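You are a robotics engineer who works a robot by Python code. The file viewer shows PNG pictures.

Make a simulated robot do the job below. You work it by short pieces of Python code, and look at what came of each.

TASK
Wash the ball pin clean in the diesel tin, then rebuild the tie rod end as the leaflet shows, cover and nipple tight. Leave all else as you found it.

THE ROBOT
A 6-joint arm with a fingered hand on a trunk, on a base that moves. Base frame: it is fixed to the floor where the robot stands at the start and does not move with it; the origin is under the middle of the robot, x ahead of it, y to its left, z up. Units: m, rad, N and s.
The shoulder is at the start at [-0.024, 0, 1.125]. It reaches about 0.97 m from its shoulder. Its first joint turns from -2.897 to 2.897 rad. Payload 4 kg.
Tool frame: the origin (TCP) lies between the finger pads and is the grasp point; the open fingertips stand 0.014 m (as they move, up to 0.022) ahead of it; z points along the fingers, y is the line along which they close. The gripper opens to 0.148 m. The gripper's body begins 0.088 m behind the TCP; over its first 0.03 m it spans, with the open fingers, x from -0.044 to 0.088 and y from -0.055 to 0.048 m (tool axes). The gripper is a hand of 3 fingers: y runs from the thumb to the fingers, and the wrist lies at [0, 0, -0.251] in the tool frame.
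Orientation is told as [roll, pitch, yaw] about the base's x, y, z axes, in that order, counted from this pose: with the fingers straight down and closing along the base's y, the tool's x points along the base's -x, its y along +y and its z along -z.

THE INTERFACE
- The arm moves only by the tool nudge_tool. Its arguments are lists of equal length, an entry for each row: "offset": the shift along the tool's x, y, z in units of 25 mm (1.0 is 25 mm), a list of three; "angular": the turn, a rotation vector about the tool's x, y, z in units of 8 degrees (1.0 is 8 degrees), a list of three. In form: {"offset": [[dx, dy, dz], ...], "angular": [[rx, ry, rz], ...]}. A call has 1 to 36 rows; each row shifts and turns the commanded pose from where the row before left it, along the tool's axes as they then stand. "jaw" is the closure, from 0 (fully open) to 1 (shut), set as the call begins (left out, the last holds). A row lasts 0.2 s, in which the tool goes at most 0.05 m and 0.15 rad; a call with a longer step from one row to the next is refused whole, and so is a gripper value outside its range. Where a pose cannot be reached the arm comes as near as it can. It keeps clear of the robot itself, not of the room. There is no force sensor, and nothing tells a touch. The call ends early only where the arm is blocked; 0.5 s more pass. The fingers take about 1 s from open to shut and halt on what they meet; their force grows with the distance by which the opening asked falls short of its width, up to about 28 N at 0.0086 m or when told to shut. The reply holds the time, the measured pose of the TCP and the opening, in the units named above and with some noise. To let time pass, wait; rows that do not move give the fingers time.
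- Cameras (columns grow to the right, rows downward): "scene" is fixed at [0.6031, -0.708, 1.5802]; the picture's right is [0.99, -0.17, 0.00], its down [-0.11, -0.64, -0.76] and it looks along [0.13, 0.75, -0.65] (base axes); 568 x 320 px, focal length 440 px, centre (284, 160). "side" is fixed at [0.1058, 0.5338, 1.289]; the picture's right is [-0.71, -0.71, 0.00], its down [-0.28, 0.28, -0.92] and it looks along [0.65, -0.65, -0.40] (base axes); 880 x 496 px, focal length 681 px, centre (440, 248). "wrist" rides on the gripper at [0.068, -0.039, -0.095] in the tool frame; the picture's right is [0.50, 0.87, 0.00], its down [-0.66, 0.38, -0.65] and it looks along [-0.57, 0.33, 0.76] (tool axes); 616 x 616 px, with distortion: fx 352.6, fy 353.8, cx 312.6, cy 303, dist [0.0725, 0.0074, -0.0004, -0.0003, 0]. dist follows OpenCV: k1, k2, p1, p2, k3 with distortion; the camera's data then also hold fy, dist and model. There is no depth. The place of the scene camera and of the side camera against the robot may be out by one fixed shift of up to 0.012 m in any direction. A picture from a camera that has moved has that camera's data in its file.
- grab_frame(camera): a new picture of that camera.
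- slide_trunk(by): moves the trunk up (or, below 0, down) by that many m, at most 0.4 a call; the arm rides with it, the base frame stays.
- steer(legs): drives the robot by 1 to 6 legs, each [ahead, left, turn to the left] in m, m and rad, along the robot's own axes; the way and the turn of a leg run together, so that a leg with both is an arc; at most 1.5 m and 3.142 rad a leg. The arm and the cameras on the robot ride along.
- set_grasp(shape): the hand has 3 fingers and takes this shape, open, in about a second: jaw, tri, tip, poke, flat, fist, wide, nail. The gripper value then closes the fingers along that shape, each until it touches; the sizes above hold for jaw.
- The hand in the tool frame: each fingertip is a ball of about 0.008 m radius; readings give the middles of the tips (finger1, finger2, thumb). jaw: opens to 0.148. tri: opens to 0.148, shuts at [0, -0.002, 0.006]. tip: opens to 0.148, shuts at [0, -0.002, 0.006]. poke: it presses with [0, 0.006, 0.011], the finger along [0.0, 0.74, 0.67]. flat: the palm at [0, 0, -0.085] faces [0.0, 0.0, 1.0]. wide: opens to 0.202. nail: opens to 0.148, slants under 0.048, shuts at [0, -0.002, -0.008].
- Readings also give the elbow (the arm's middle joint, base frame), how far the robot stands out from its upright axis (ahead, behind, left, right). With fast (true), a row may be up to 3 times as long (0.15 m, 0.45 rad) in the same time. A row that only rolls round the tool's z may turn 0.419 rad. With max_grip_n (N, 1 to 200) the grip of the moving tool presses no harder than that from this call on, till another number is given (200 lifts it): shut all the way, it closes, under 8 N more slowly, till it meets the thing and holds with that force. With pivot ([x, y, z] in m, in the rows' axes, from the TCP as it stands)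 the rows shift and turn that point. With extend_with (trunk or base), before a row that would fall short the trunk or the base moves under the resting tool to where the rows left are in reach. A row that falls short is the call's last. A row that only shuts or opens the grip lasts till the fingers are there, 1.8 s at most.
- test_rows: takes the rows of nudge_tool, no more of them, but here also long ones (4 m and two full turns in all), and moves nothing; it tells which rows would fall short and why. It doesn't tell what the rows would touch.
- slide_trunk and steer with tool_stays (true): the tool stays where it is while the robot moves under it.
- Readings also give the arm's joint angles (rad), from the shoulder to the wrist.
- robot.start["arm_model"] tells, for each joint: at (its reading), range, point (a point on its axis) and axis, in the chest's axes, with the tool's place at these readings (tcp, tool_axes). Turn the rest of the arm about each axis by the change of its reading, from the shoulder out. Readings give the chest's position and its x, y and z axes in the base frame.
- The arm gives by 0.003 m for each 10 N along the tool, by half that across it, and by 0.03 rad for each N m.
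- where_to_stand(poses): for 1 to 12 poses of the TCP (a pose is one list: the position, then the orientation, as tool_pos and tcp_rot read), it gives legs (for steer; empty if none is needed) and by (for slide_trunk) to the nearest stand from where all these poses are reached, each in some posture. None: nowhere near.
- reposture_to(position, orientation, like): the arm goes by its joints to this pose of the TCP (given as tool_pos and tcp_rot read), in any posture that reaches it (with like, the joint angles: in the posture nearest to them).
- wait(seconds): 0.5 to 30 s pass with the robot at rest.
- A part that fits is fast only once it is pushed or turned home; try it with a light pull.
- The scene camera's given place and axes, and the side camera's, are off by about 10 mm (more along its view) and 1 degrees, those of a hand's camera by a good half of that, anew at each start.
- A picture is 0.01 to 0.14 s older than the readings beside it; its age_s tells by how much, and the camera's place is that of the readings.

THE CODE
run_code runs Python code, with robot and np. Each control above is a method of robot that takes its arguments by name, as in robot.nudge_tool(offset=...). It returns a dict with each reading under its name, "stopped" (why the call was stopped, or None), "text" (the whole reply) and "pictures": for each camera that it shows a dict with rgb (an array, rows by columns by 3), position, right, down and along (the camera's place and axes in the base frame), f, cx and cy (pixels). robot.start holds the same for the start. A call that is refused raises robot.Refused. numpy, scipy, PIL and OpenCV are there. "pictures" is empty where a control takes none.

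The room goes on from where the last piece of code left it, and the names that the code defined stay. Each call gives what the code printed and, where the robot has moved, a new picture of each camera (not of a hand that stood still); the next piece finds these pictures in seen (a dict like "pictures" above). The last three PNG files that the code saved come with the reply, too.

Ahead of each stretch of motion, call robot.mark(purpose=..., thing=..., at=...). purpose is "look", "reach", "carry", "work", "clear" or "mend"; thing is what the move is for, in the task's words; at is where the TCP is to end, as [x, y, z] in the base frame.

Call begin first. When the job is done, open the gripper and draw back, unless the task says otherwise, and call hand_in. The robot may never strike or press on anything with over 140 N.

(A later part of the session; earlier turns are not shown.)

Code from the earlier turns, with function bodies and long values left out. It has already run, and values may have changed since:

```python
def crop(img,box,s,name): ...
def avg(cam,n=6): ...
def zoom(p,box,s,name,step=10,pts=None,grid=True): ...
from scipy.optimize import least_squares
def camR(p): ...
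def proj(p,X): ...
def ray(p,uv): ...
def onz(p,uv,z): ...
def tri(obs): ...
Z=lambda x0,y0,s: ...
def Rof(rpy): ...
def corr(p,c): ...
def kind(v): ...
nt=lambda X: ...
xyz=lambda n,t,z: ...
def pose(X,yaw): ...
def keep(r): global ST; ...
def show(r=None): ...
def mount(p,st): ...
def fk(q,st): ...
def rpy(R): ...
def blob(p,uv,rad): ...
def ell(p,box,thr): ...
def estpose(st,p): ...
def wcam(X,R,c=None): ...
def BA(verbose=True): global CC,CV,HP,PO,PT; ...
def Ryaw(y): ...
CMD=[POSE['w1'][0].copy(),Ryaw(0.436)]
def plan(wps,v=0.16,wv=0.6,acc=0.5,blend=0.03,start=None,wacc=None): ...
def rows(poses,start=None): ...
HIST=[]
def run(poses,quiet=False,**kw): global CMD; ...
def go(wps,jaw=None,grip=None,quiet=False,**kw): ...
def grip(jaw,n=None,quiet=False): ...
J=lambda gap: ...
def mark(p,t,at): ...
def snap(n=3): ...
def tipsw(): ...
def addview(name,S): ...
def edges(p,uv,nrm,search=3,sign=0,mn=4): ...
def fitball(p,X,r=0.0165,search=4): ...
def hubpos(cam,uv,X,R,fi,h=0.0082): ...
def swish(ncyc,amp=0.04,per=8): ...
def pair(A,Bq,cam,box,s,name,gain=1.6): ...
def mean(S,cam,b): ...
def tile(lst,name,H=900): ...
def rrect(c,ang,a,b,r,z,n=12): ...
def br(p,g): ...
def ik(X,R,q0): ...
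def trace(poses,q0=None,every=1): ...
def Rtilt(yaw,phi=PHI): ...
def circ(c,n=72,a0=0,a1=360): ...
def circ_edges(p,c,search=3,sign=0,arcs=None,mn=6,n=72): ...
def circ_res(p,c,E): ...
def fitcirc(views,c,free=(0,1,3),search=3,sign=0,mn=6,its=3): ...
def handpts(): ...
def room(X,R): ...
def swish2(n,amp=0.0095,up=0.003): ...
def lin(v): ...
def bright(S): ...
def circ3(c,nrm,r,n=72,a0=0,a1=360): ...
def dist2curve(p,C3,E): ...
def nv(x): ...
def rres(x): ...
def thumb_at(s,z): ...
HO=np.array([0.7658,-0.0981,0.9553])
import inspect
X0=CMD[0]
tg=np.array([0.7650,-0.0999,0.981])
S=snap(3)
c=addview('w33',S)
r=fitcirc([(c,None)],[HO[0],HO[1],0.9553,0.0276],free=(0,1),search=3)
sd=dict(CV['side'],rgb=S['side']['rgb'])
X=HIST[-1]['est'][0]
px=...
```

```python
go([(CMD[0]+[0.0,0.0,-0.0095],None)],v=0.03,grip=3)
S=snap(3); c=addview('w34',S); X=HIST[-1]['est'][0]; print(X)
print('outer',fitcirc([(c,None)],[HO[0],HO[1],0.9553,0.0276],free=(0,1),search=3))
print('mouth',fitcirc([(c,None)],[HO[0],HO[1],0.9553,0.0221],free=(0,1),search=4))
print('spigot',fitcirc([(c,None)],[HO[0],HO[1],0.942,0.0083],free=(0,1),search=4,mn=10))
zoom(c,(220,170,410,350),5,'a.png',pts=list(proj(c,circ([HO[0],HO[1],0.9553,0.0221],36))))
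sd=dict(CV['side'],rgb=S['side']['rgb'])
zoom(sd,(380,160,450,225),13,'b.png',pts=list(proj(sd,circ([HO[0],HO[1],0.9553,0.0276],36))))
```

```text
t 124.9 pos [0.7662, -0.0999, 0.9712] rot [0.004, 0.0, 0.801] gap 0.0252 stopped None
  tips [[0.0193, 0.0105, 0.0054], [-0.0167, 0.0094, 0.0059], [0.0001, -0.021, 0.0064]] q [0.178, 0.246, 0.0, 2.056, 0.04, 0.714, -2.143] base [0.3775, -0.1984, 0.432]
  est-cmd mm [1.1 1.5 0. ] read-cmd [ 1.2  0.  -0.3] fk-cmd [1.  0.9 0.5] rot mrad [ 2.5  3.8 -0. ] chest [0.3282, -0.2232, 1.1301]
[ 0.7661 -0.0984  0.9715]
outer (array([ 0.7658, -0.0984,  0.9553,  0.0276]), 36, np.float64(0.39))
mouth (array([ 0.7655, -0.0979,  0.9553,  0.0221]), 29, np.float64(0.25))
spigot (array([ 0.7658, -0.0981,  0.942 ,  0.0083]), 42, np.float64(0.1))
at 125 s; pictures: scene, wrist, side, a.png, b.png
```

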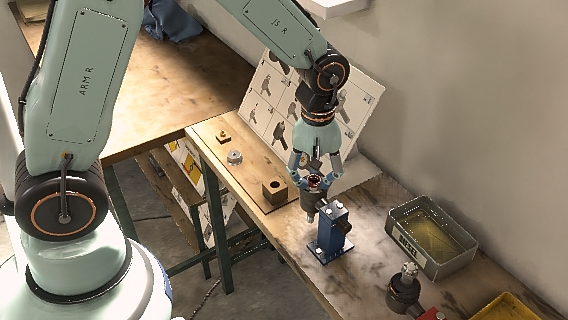

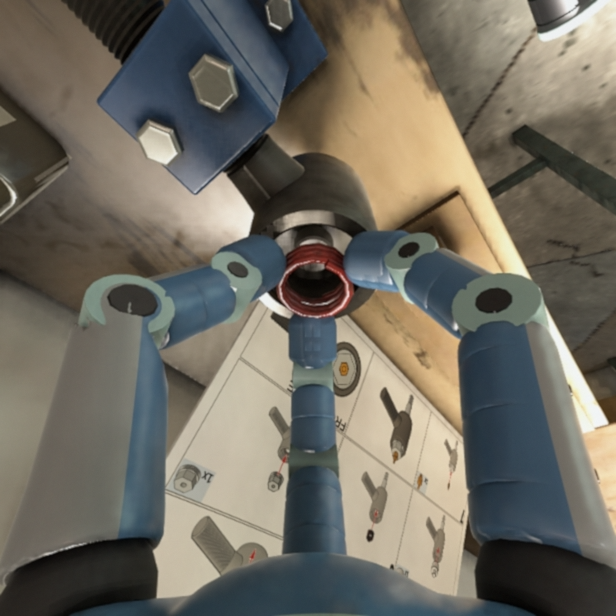

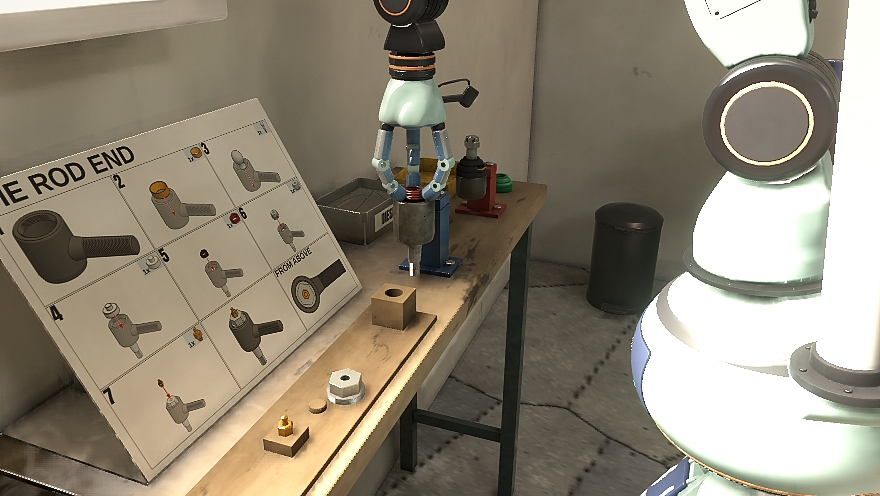

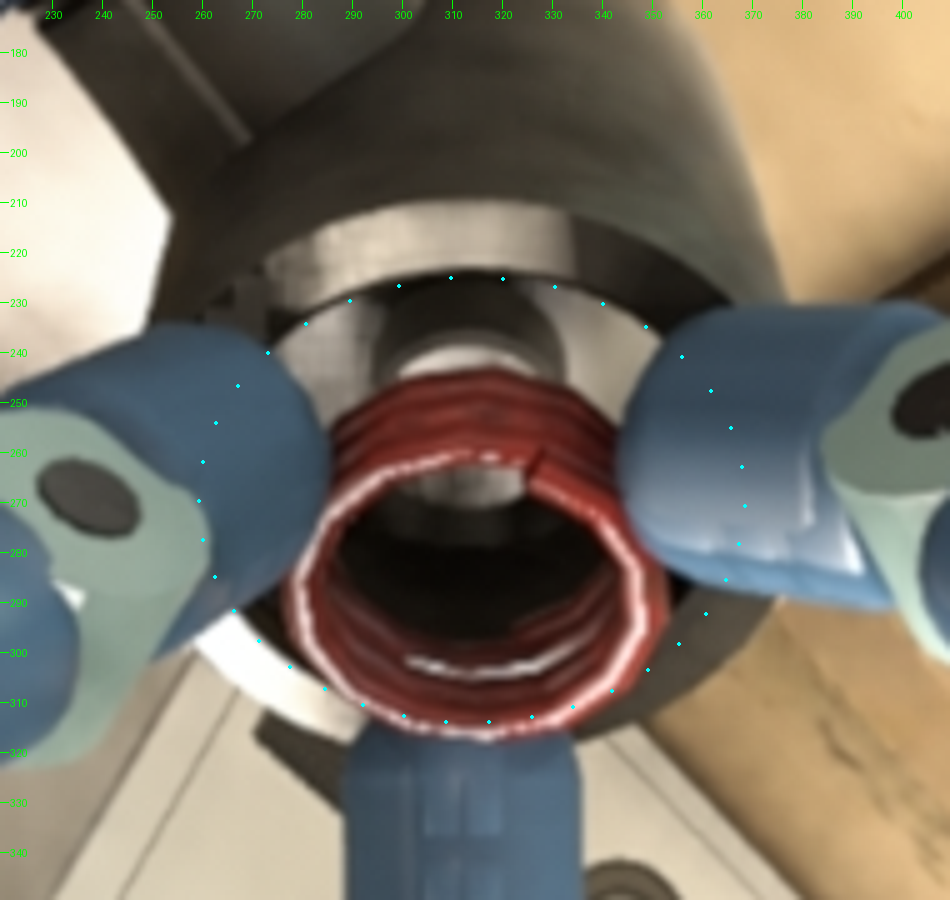

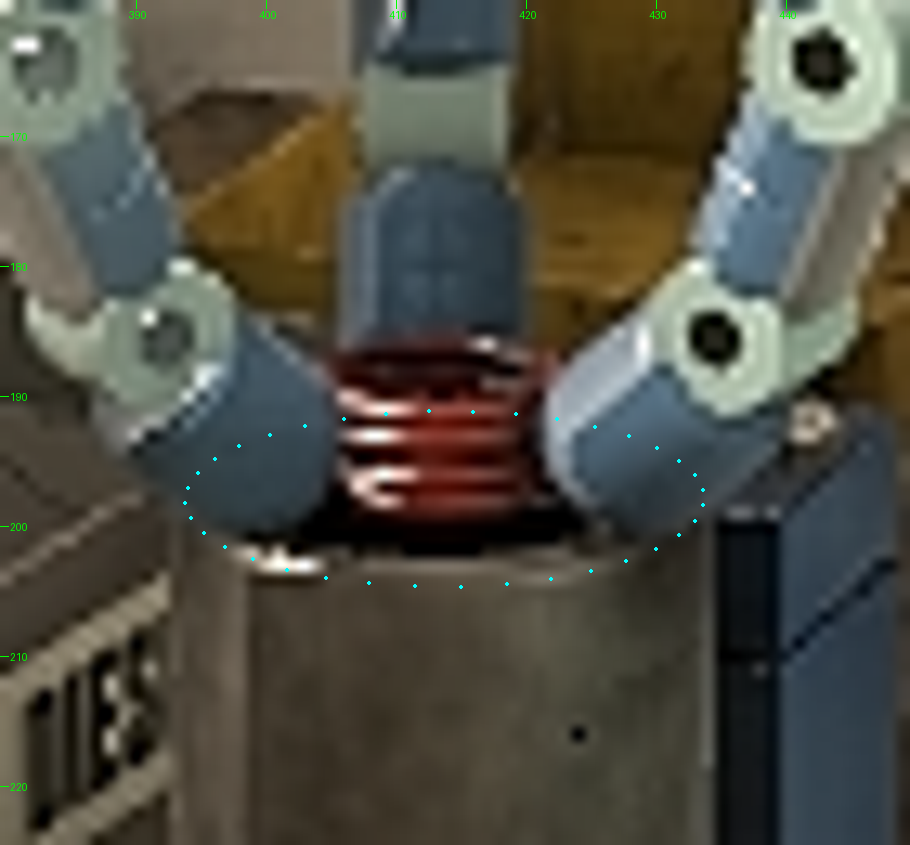

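```python
mark('clear','spring',CMD[0])
grip(J(0.046))
S=snap(3); c=addview('w35',S)
zoom(br(c,1.5),(240,190,390,330),6,'a.png',pts=list(proj(c,circ([HO[0],HO[1],0.946,0.0135],36))))
sd=dict(CV['side'],rgb=S['side']['rgb'])
zoom(sd,(380,160,450,225),13,'b.png')
```

```text
t 125.9 pos [0.7662, -0.1, 0.9717] rot [0.004, 0.0, 0.801] gap 0.0463 stopped None
  tips [[0.0274, 0.0151, 0.0059], [-0.0269, 0.0165, 0.0055], [-0.0003, -0.0315, 0.0057]] q [0.178, 0.244, 0.0, 2.056, 0.04, 0.714, -2.142] base [0.3775, -0.1984, 0.432]
  est-cmd mm [1.1 1.4 0.5] read-cmd [ 1.2 -0.1  0.2] fk-cmd [1.1 0.9 1.4] rot mrad [ 2.6  3.3 -0.1] chest [0.328, -0.2233, 1.1301]
at 126 s; pictures: scene, wrist, side, a.png, b.png
```

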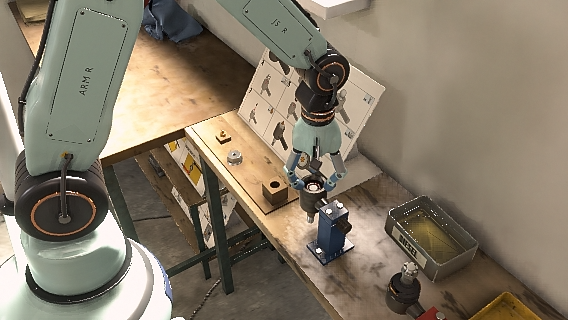

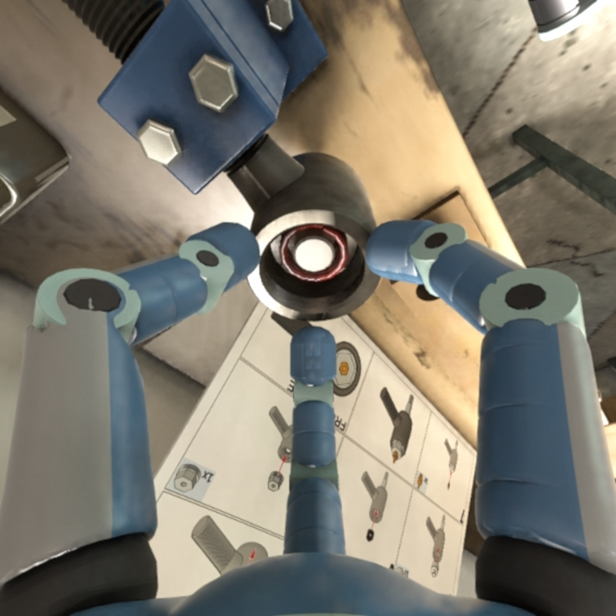

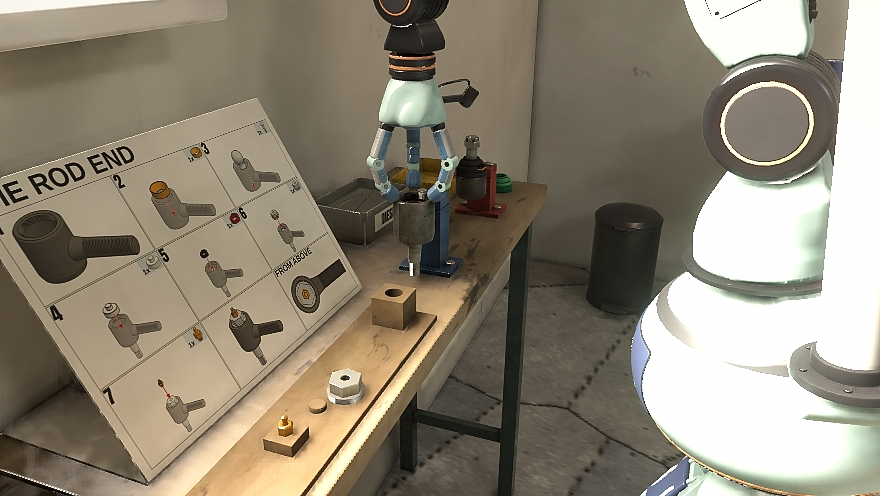

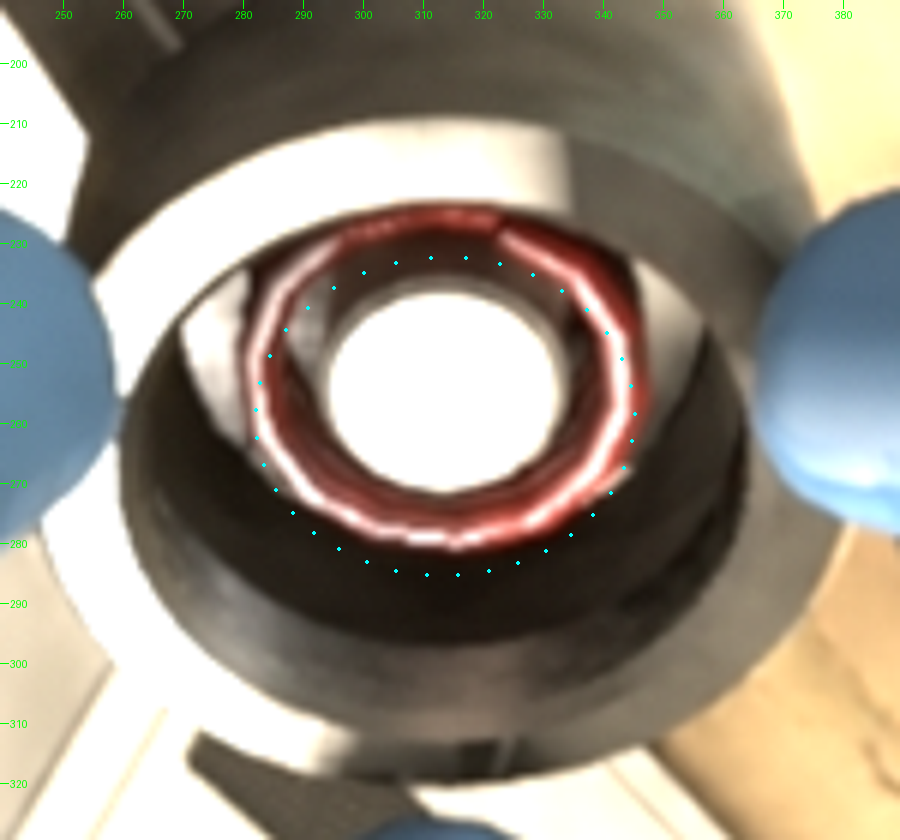

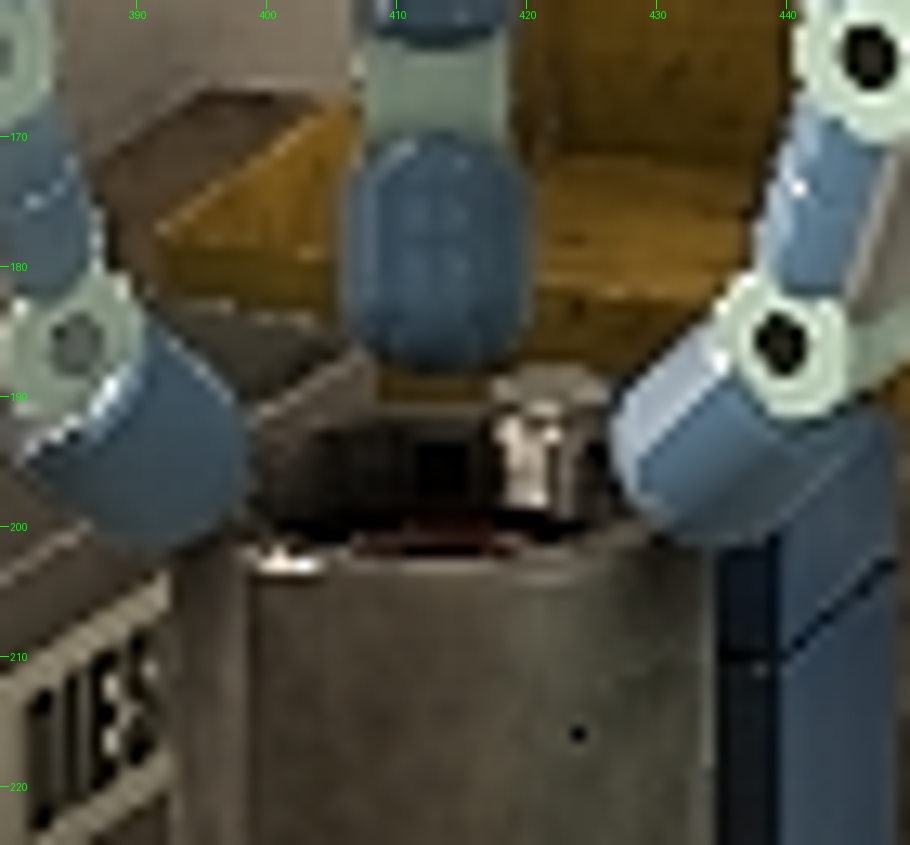

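```python
px=np.array([[282.7,255],[284,262],[290,272],[299,277],[311,279],[327,276.5],[338,268],[343,258],[342,246],[336,236],[325,229.5],[314,225.5],[303,227],[293,231],[285,240]])
for z in (0.942,0.944,0.946,0.948):
    P=np.array([onz(c,p,z) for p in px])
    s=least_squares(lambda q:np.hypot(P[:,0]-q[0],P[:,1]-q[1])-q[2],[HO[0],HO[1],0.012])
    q=proj(sd,circ([s.x[0],s.x[1],z+0.001,s.x[2]],72))
    print(z,s.x,np.abs(s.fun).max().round(4),'side top v',q[:,1].min().round(1))
print('rim far inner v',proj(sd,circ([HO[0],HO[1],0.9553,0.0221],72))[:,1].min(),proj(sd,circ([HO[0],HO[1],0.9553,0.0221],72))[:,1].max())
zoom(CV['w31'],(335,380,445,540),6,'a.png')
zoom(sd,(255,355,375,465),8,'b.png')
zoom(CV['w15'],(0,0,616,616),1.6,'c.png',step=50)
```

```text
0.942 [ 0.7662 -0.0987  0.0135] 0.0006 side top v 202.5
0.944 [ 0.7659 -0.1     0.0133] 0.0006 side top v 201.1
0.946 [ 0.7656 -0.1013  0.0131] 0.0006 side top v 199.6
0.948 [ 0.7653 -0.1025  0.0129] 0.0005 side top v 198.2
rim far inner v 192.41141456724267 203.22583532069407
at 126 s; pictures: a.png, b.png, c.png
```

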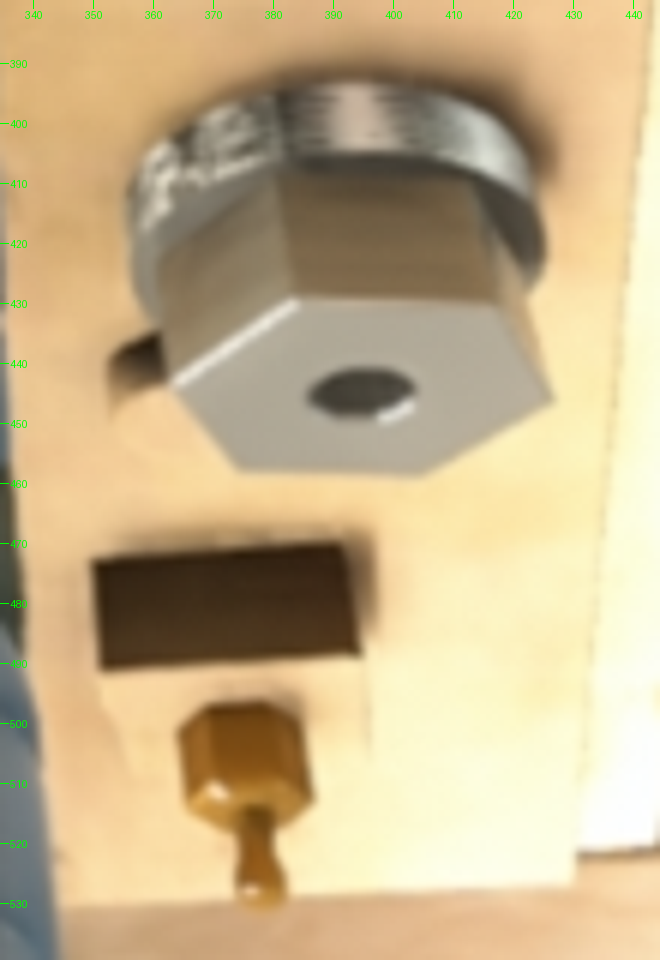

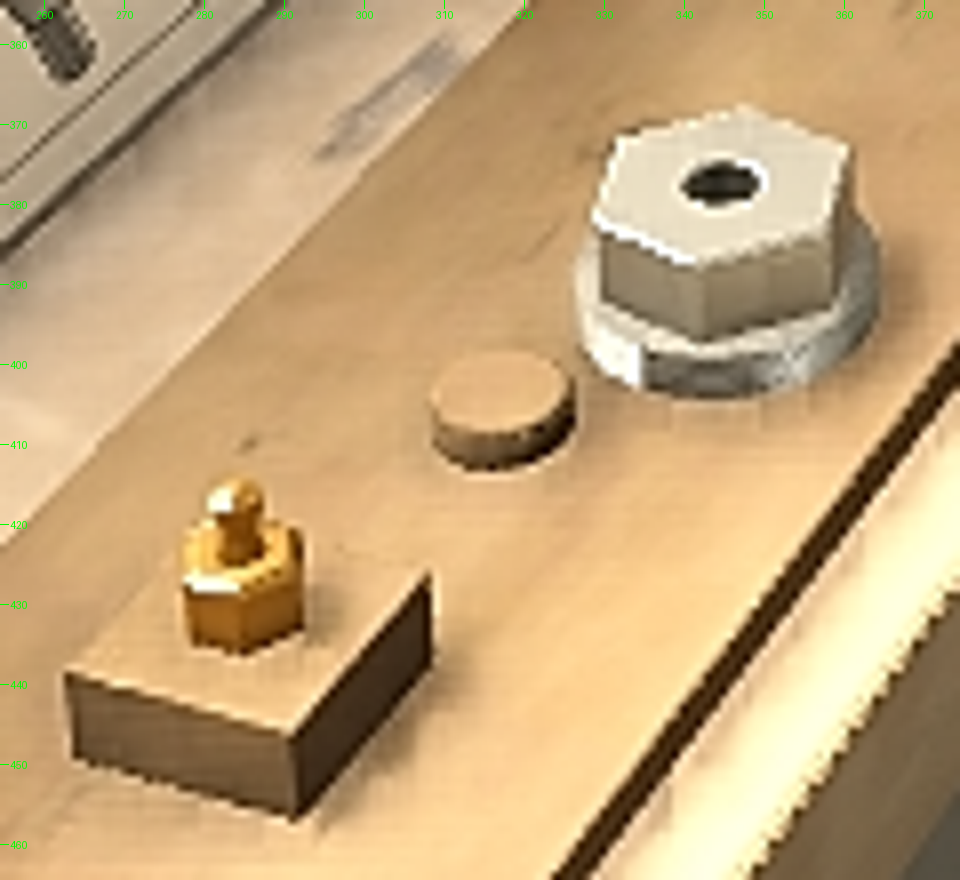

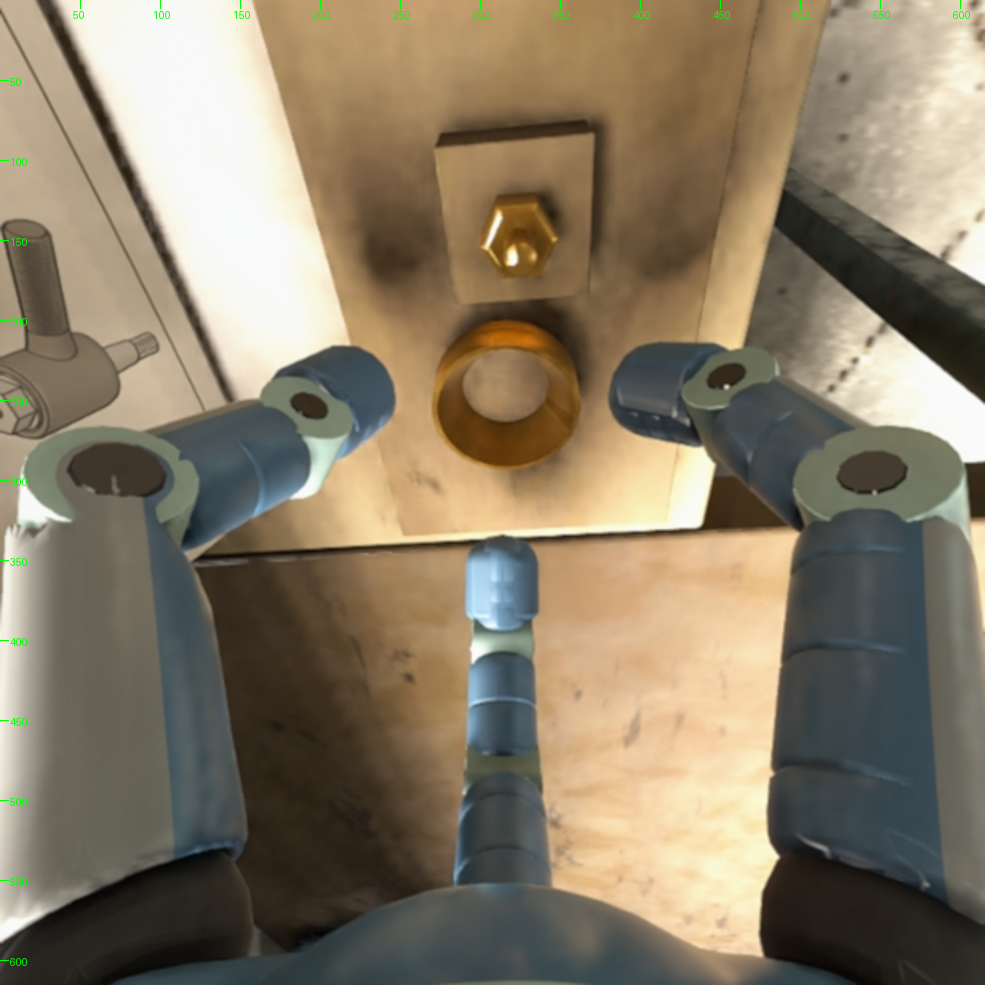

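```python
def hexpts(q): return np.array([[q[0]+q[3]*np.cos(q[4]+k*np.pi/3),q[1]+q[3]*np.sin(q[4]+k*np.pi/3),q[2]] for k in range(6)])
def fithex(obs,q0,free=(0,1,2,3,4)):
    q0=np.array(q0,float); free=list(free); best=None
    for a0 in np.arange(0,np.pi/3,0.2):
        def res(x):
            q=q0.copy(); q[free]=x; out=[]
            for cam,px in obs:
                P=proj(cam,hexpts(q)); px=np.array(px,float)
                i=np.linalg.norm(px[:,None]-P[None],axis=2).argmin(1); out.append((px-P[i]).ravel())
            return np.concatenate(out)
        qq=q0.copy(); qq[4]=a0
        s=least_squares(res,qq[free],x_scale=[0.001 if f<4 else 0.05 for f in free])
        if best is None or s.cost<best.cost: best=s
    q=q0.copy(); q[free]=best.x; q[4]%=np.pi/3
    return q,np.sqrt(np.mean(best.fun**2)).round(2)
o=[(CV['w31'],[(363,443.5),(384,429.5),(417,430),(427,446),(404.5,458.5),(374,457.5)]),(sd,[(328.6,381.5),(331,372),(347.5,367.5),(361,373),(358.5,382.5),(342,387.5)])]
COVH,e=fithex(o,[0.6171,0.1458,0.849,0.018,0]); print(COVH,np.degrees(COVH[4]),e)
for ob in o: q,e=fithex([ob],COVH,free=(0,1,3,4)); print(q,np.degrees(q[4]),e)
for z in (0.8275,0.8355):
    zoom(CV['w31'],(335,380,445,470),8,'a.png',pts=list(proj(CV['w31'],circ([COVH[0],COVH[1],0.8275,0.0205],36)))+list(proj(CV['w31'],circ([COVH[0],COVH[1],0.8355,0.0205],36)))+list(proj(CV['w31'],hexpts(COVH))))
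zoom(sd,(315,355,375,415),14,'b.png',pts=list(proj(sd,circ([COVH[0],COVH[1],0.8275,0.0205],36)))+list(proj(sd,circ([COVH[0],COVH[1],0.8355,0.0205],36)))+list(proj(sd,hexpts(COVH))))
zoom(CV['w15'],(285,105,365,190),11,'c.png')
```

```text
[0.6174 0.1446 0.8488 0.0182 0.2013] 11.53520921362803 0.76
[0.6173 0.1441 0.8488 0.0181 0.1963] 11.247489279505473 0.26
[0.619  0.1449 0.8488 0.0186 0.222 ] 12.721001665627089 0.22
at 126 s; pictures: a.png, b.png, c.png
```

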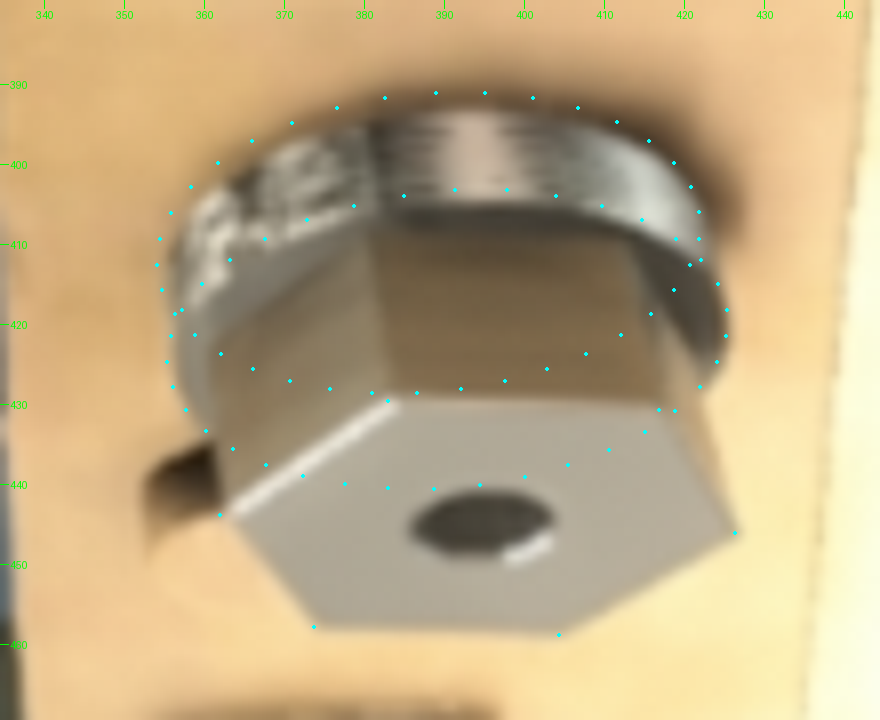

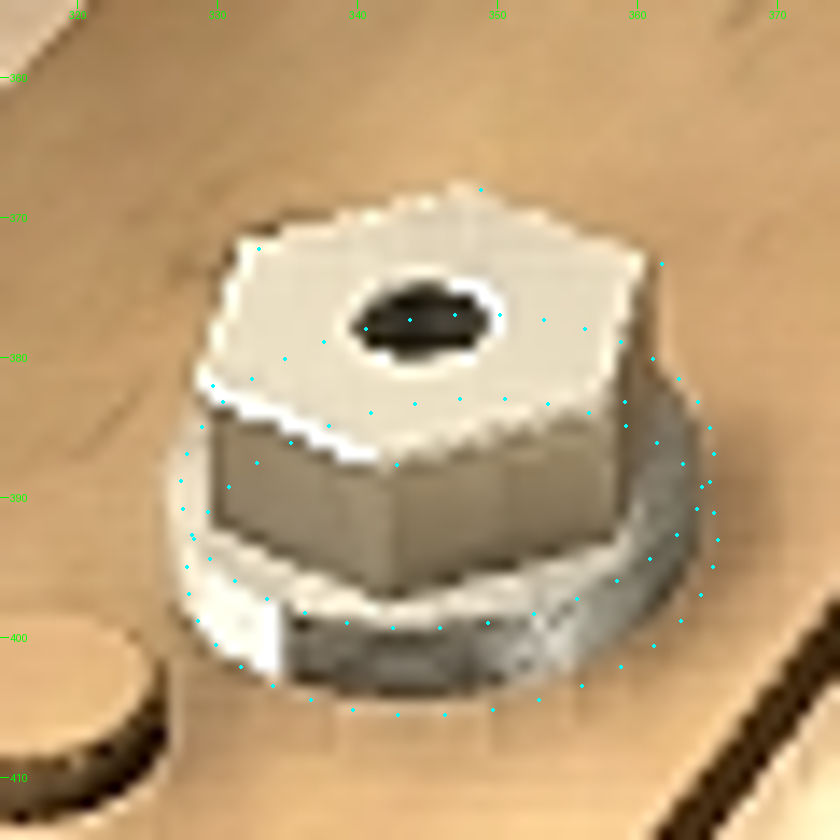

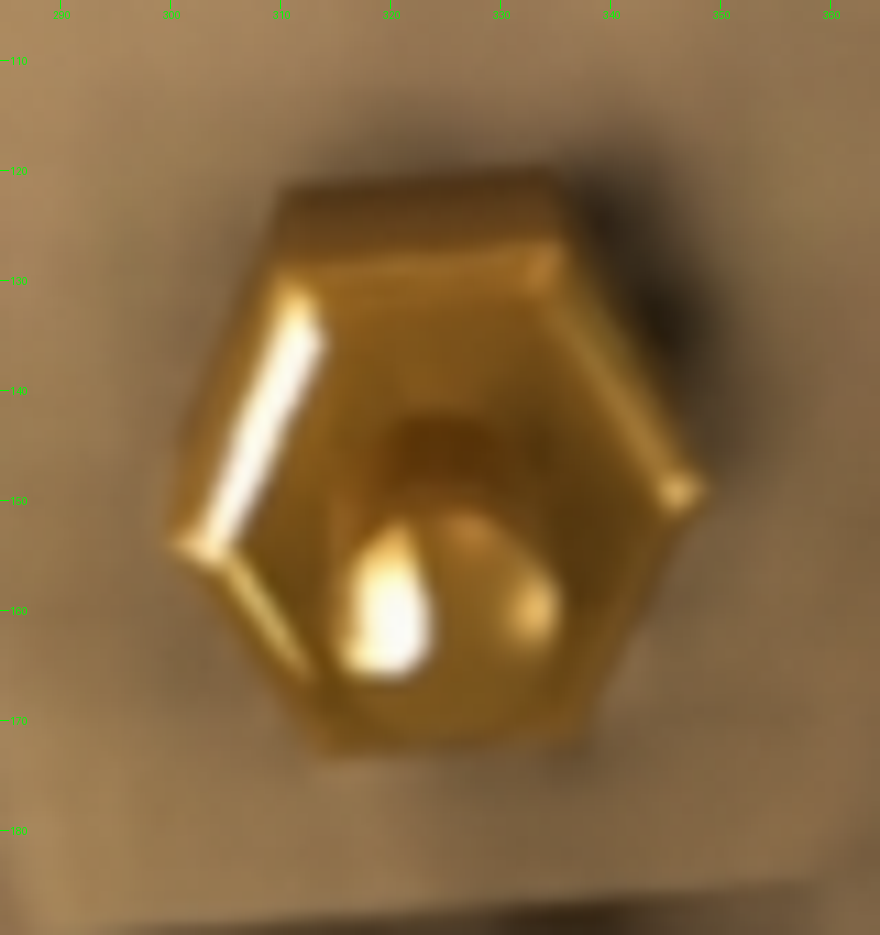

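```python
YC=np.radians(131.7)
tg=np.array([0.6178-0.0016,0.1448-0.002,0.8535])
X0=CMD[0]
wp=[(X0+[0,0,0.028],0.8),([0.72,-0.01,1.0],1.35),([tg[0],tg[1],0.935],YC),(tg,YC)]
P=plan(wp,v=0.16,wv=0.8,blend=[0.015,0.05,0.04]); o,a=rows(P); print(len(P)); print(robot.test_rows(offset=o,angular=a)['text'])
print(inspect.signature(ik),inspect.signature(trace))
```

```text
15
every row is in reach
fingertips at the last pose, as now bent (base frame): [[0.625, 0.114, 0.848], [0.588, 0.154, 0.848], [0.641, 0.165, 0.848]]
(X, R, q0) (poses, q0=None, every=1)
at 126 s; pictures: scene, wrist, side
```

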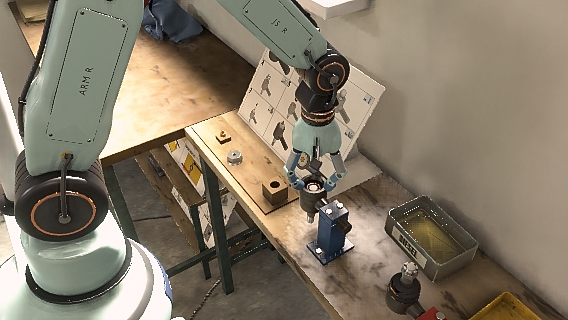

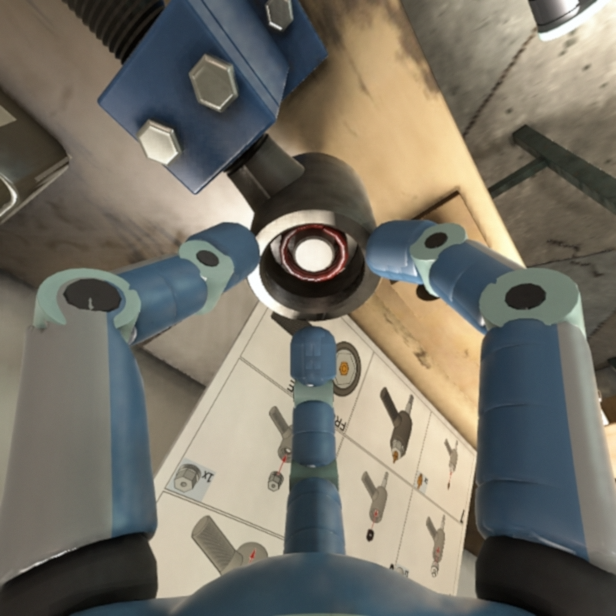

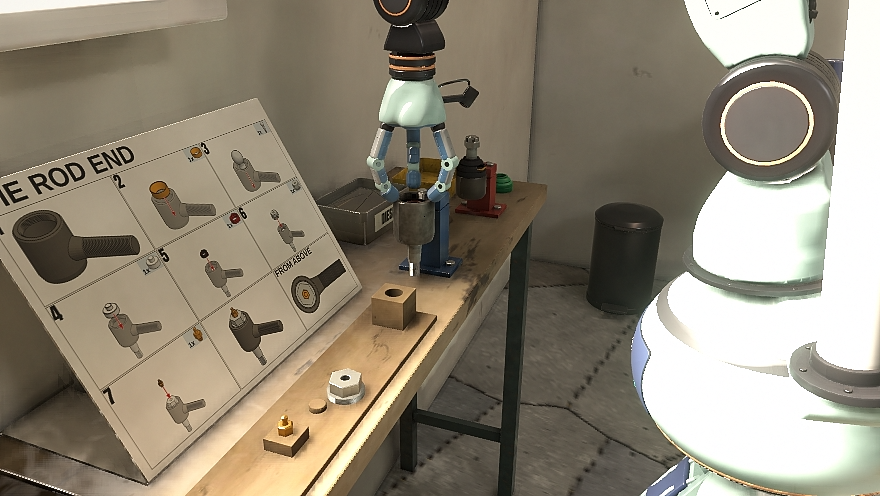

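```python
trace(P,every=2)
print(robot.start['arm_model'] if False else [ (j['range']) for j in robot.start['arm_model']['joints']] if 'joints' in robot.start['arm_model'] else robot.start['arm_model'].keys())
print(HIST[-1]['r']["joints allow a turn about the tool's z of"])
```

```text
0 [ 0.18  0.22  0.    2.06  0.04  0.73 -2.14] 0.0
2 [ 0.09  0.18  0.    2.06  0.02  0.77 -2.24] 0.0
4 [-0.06  0.18  0.    2.07 -0.01  0.76 -2.37] 0.0
6 [-0.2   0.2   0.    2.09 -0.04  0.72 -2.52] 0.0
8 [-0.34  0.26  0.    2.08 -0.07  0.67 -2.65] 0.0
10 [-0.47  0.33  0.    2.06 -0.1   0.64 -2.81] 0.0
12 [-0.51  0.45  0.    2.05 -0.13  0.53 -2.82] 0.0
14 [-0.5   0.54  0.    2.05 -0.15  0.45 -2.8 ] 0.0
dict_keys(['at', 'range', 'point', 'axis', 'slides', 'tcp', 'tool_axes'])
[5.061, -0.873]
at 126 s; pictures: none, as the robot has not moved
```

```python
mark('reach','cover',[0.6178,0.1448,0.853])
run(P,jaw=J(0.05))
S=snap(3); c=addview('w36',S); X=HIST[-1]['est'][0]; print(X)
zoom(c,(220,200,410,380),5,'a.png',pts=list(proj(c,hexpts(COVH)))+list(proj(c,circ([COVH[0],COVH[1],0.8488,0.005],12))))
sd=dict(CV['side'],rgb=S['side']['rgb'])
zoom(sd,(295,330,395,420),9,'b.png')
```

```text
Traceback (most recent call last):
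  File "code76", line 2, in <module>
    run(P,jaw=J(0.05))
    ~~~^^^^^^^^^^^^^^^
  File "code15", line 34, in run
    r=keep(robot.nudge_tool(offset=o,angular=a,**kw)); CMD=[ch[-1][0].copy(),ch[-1][1].copy()]
           ~~~~~~~~~~~~~~~~^^^^^^^^^^^^^^^^^^^^^^^^^
Refused: row 3 steps farther than a row can; nothing moved
at 126 s; pictures: scene, wrist, side
```

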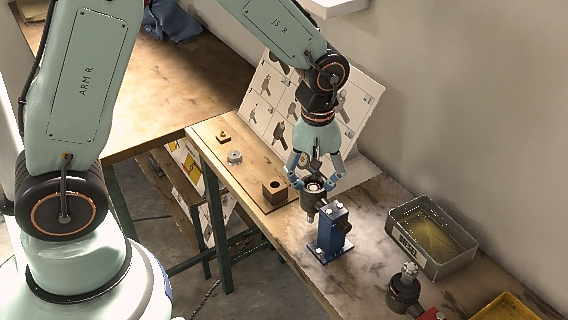

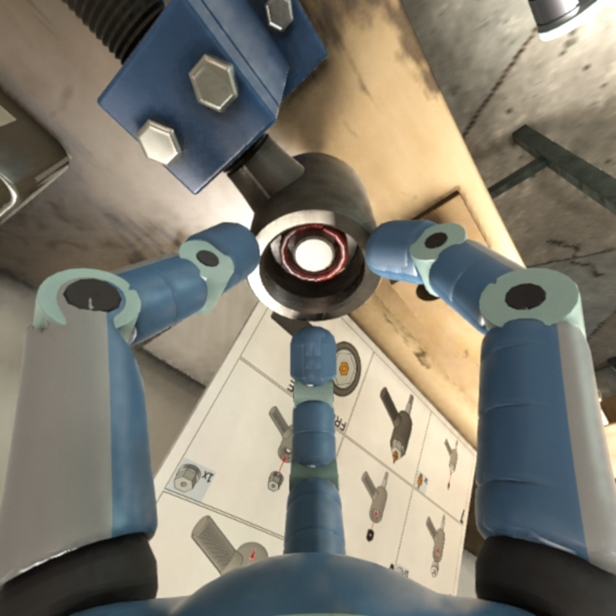

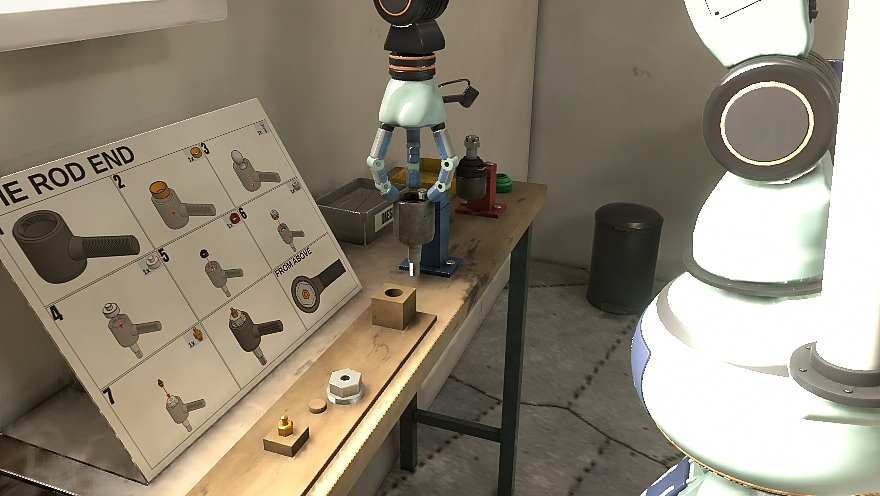

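```python
P=plan(wp,v=0.16,wv=0.68,blend=[0.015,0.05,0.04])
run(P,jaw=J(0.05))
S=snap(3); c=addview('w36',S); X=HIST[-1]['est'][0]; print(X)
zoom(c,(220,200,410,380),5,'a.png',pts=list(proj(c,hexpts(COVH)))+list(proj(c,circ([COVH[0],COVH[1],0.8488,0.005],12))))
sd=dict(CV['side'],rgb=S['side']['rgb'])
zoom(sd,(295,330,395,420),9,'b.png')
```

```text
t 129.7 pos [0.6182, 0.1445, 0.8523] rot [0.002, 0.002, 2.294] gap 0.0492 stopped None
  tips [[0.0293, 0.0163, 0.0063], [-0.0281, 0.0158, 0.0053], [0.0007, -0.0324, 0.0056]] q [-0.501, 0.539, 0.0, 2.042, -0.155, 0.45, -2.793] base [0.3774, -0.1984, 0.432]
  est-cmd mm [ 0.6  1.7 -0.9] read-cmd [ 2.   1.7 -1.2] fk-cmd [ 1.2  0.8 -0.1] rot mrad [-3.8 -1.7 -4.1] chest [0.328, -0.2232, 1.1301]
[0.6168 0.1445 0.8526]
at 130 s; pictures: scene, wrist, side, a.png, b.png
```

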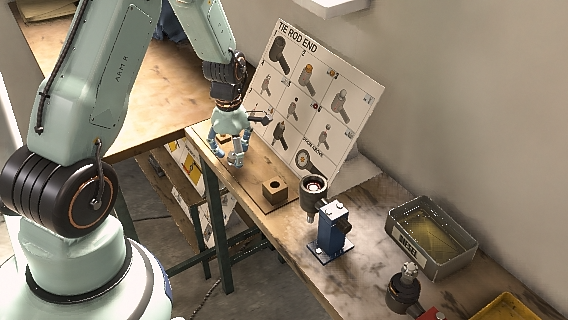

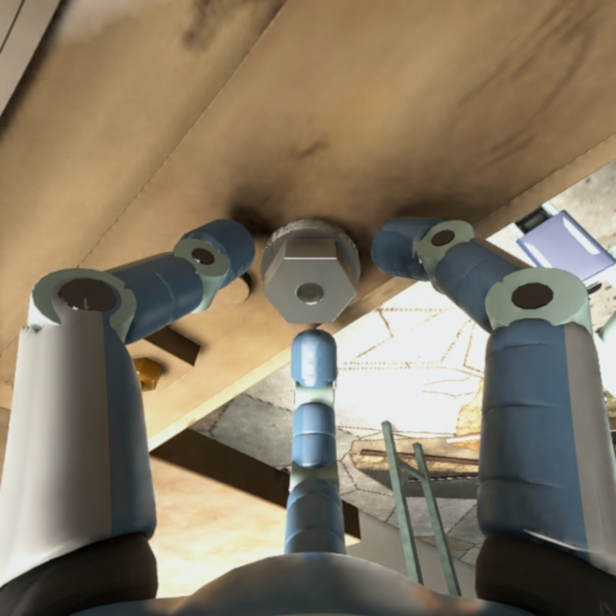

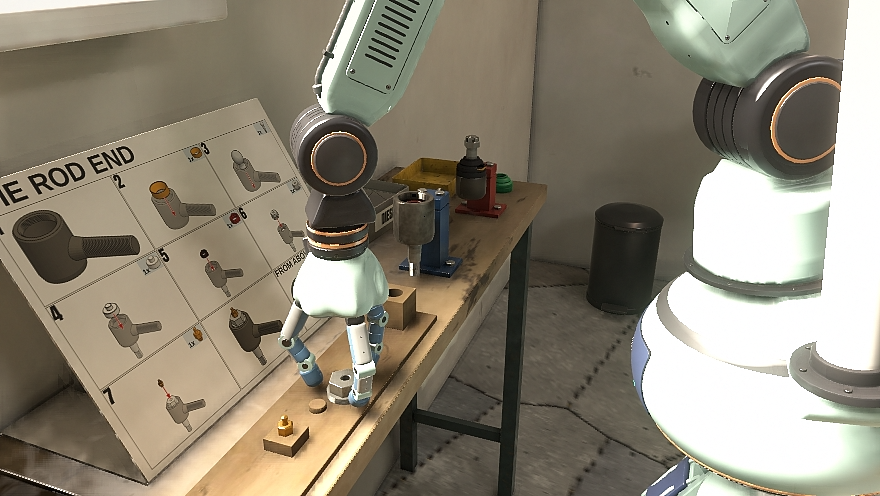

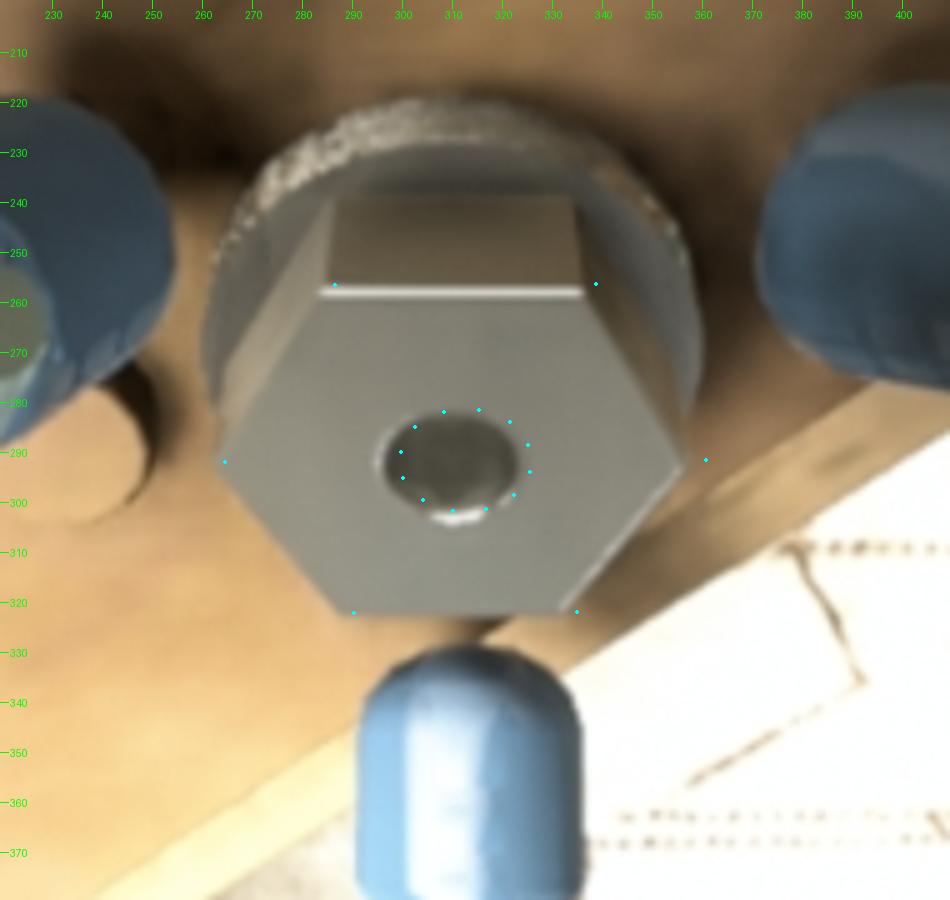

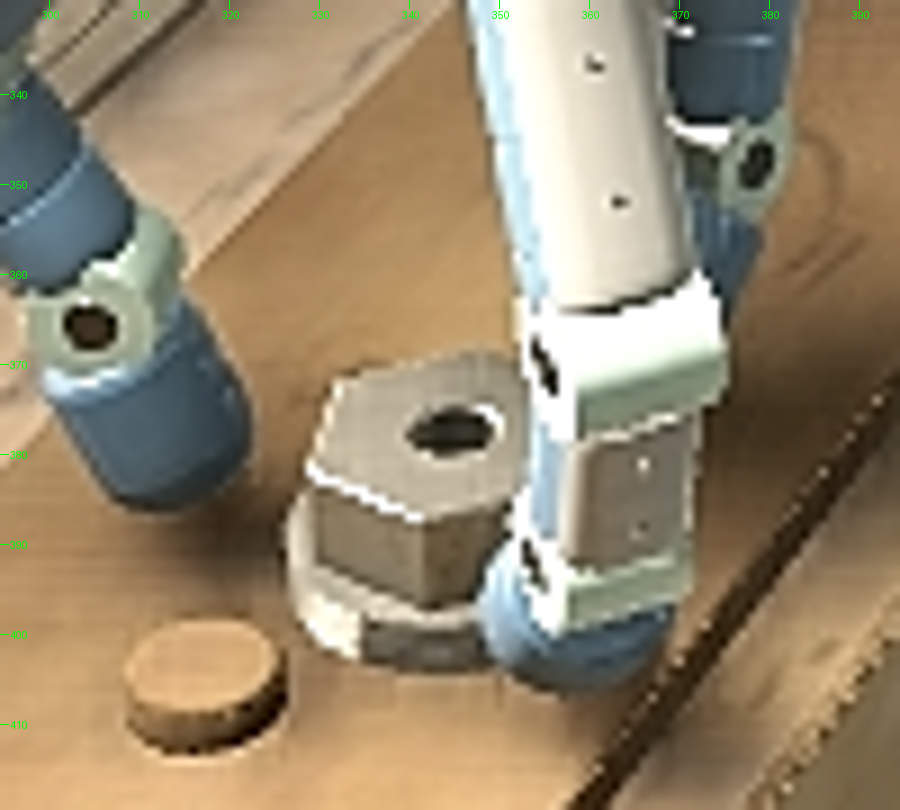

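```python
go([(CMD[0]+[0.0005,0.0013,0.0],None)],v=0.02,jaw=1,grip=16)
S=snap(3); c=addview('w37',S); X=HIST[-1]['est'][0]; print(X)
zoom(c,(220,200,410,380),5,'a.png')
sd=dict(CV['side'],rgb=S['side']['rgb'])
zoom(sd,(295,330,395,420),9,'b.png')
```

```text
t 130.4 pos [0.6167, 0.1456, 0.8537] rot [0.001, 0.002, 2.294] gap 0.0329 stopped None
  tips [[0.0237, 0.0127, 0.0059], [-0.0218, 0.0127, 0.0058], [-0.0004, -0.0239, 0.0065]] q [-0.503, 0.539, 0.0, 2.04, -0.155, 0.452, -2.793] base [0.3775, -0.1984, 0.432]
  est-cmd mm [-0.3  1.8 -0. ] read-cmd [0.  1.5 0.2] fk-cmd [0.4 0.4 0.3] rot mrad [-2.7 -2.7 -5. ] chest [0.328, -0.2233, 1.1301]
[0.6164 0.1459 0.8535]
at 130 s; pictures: scene, wrist, side, a.png, b.png
```

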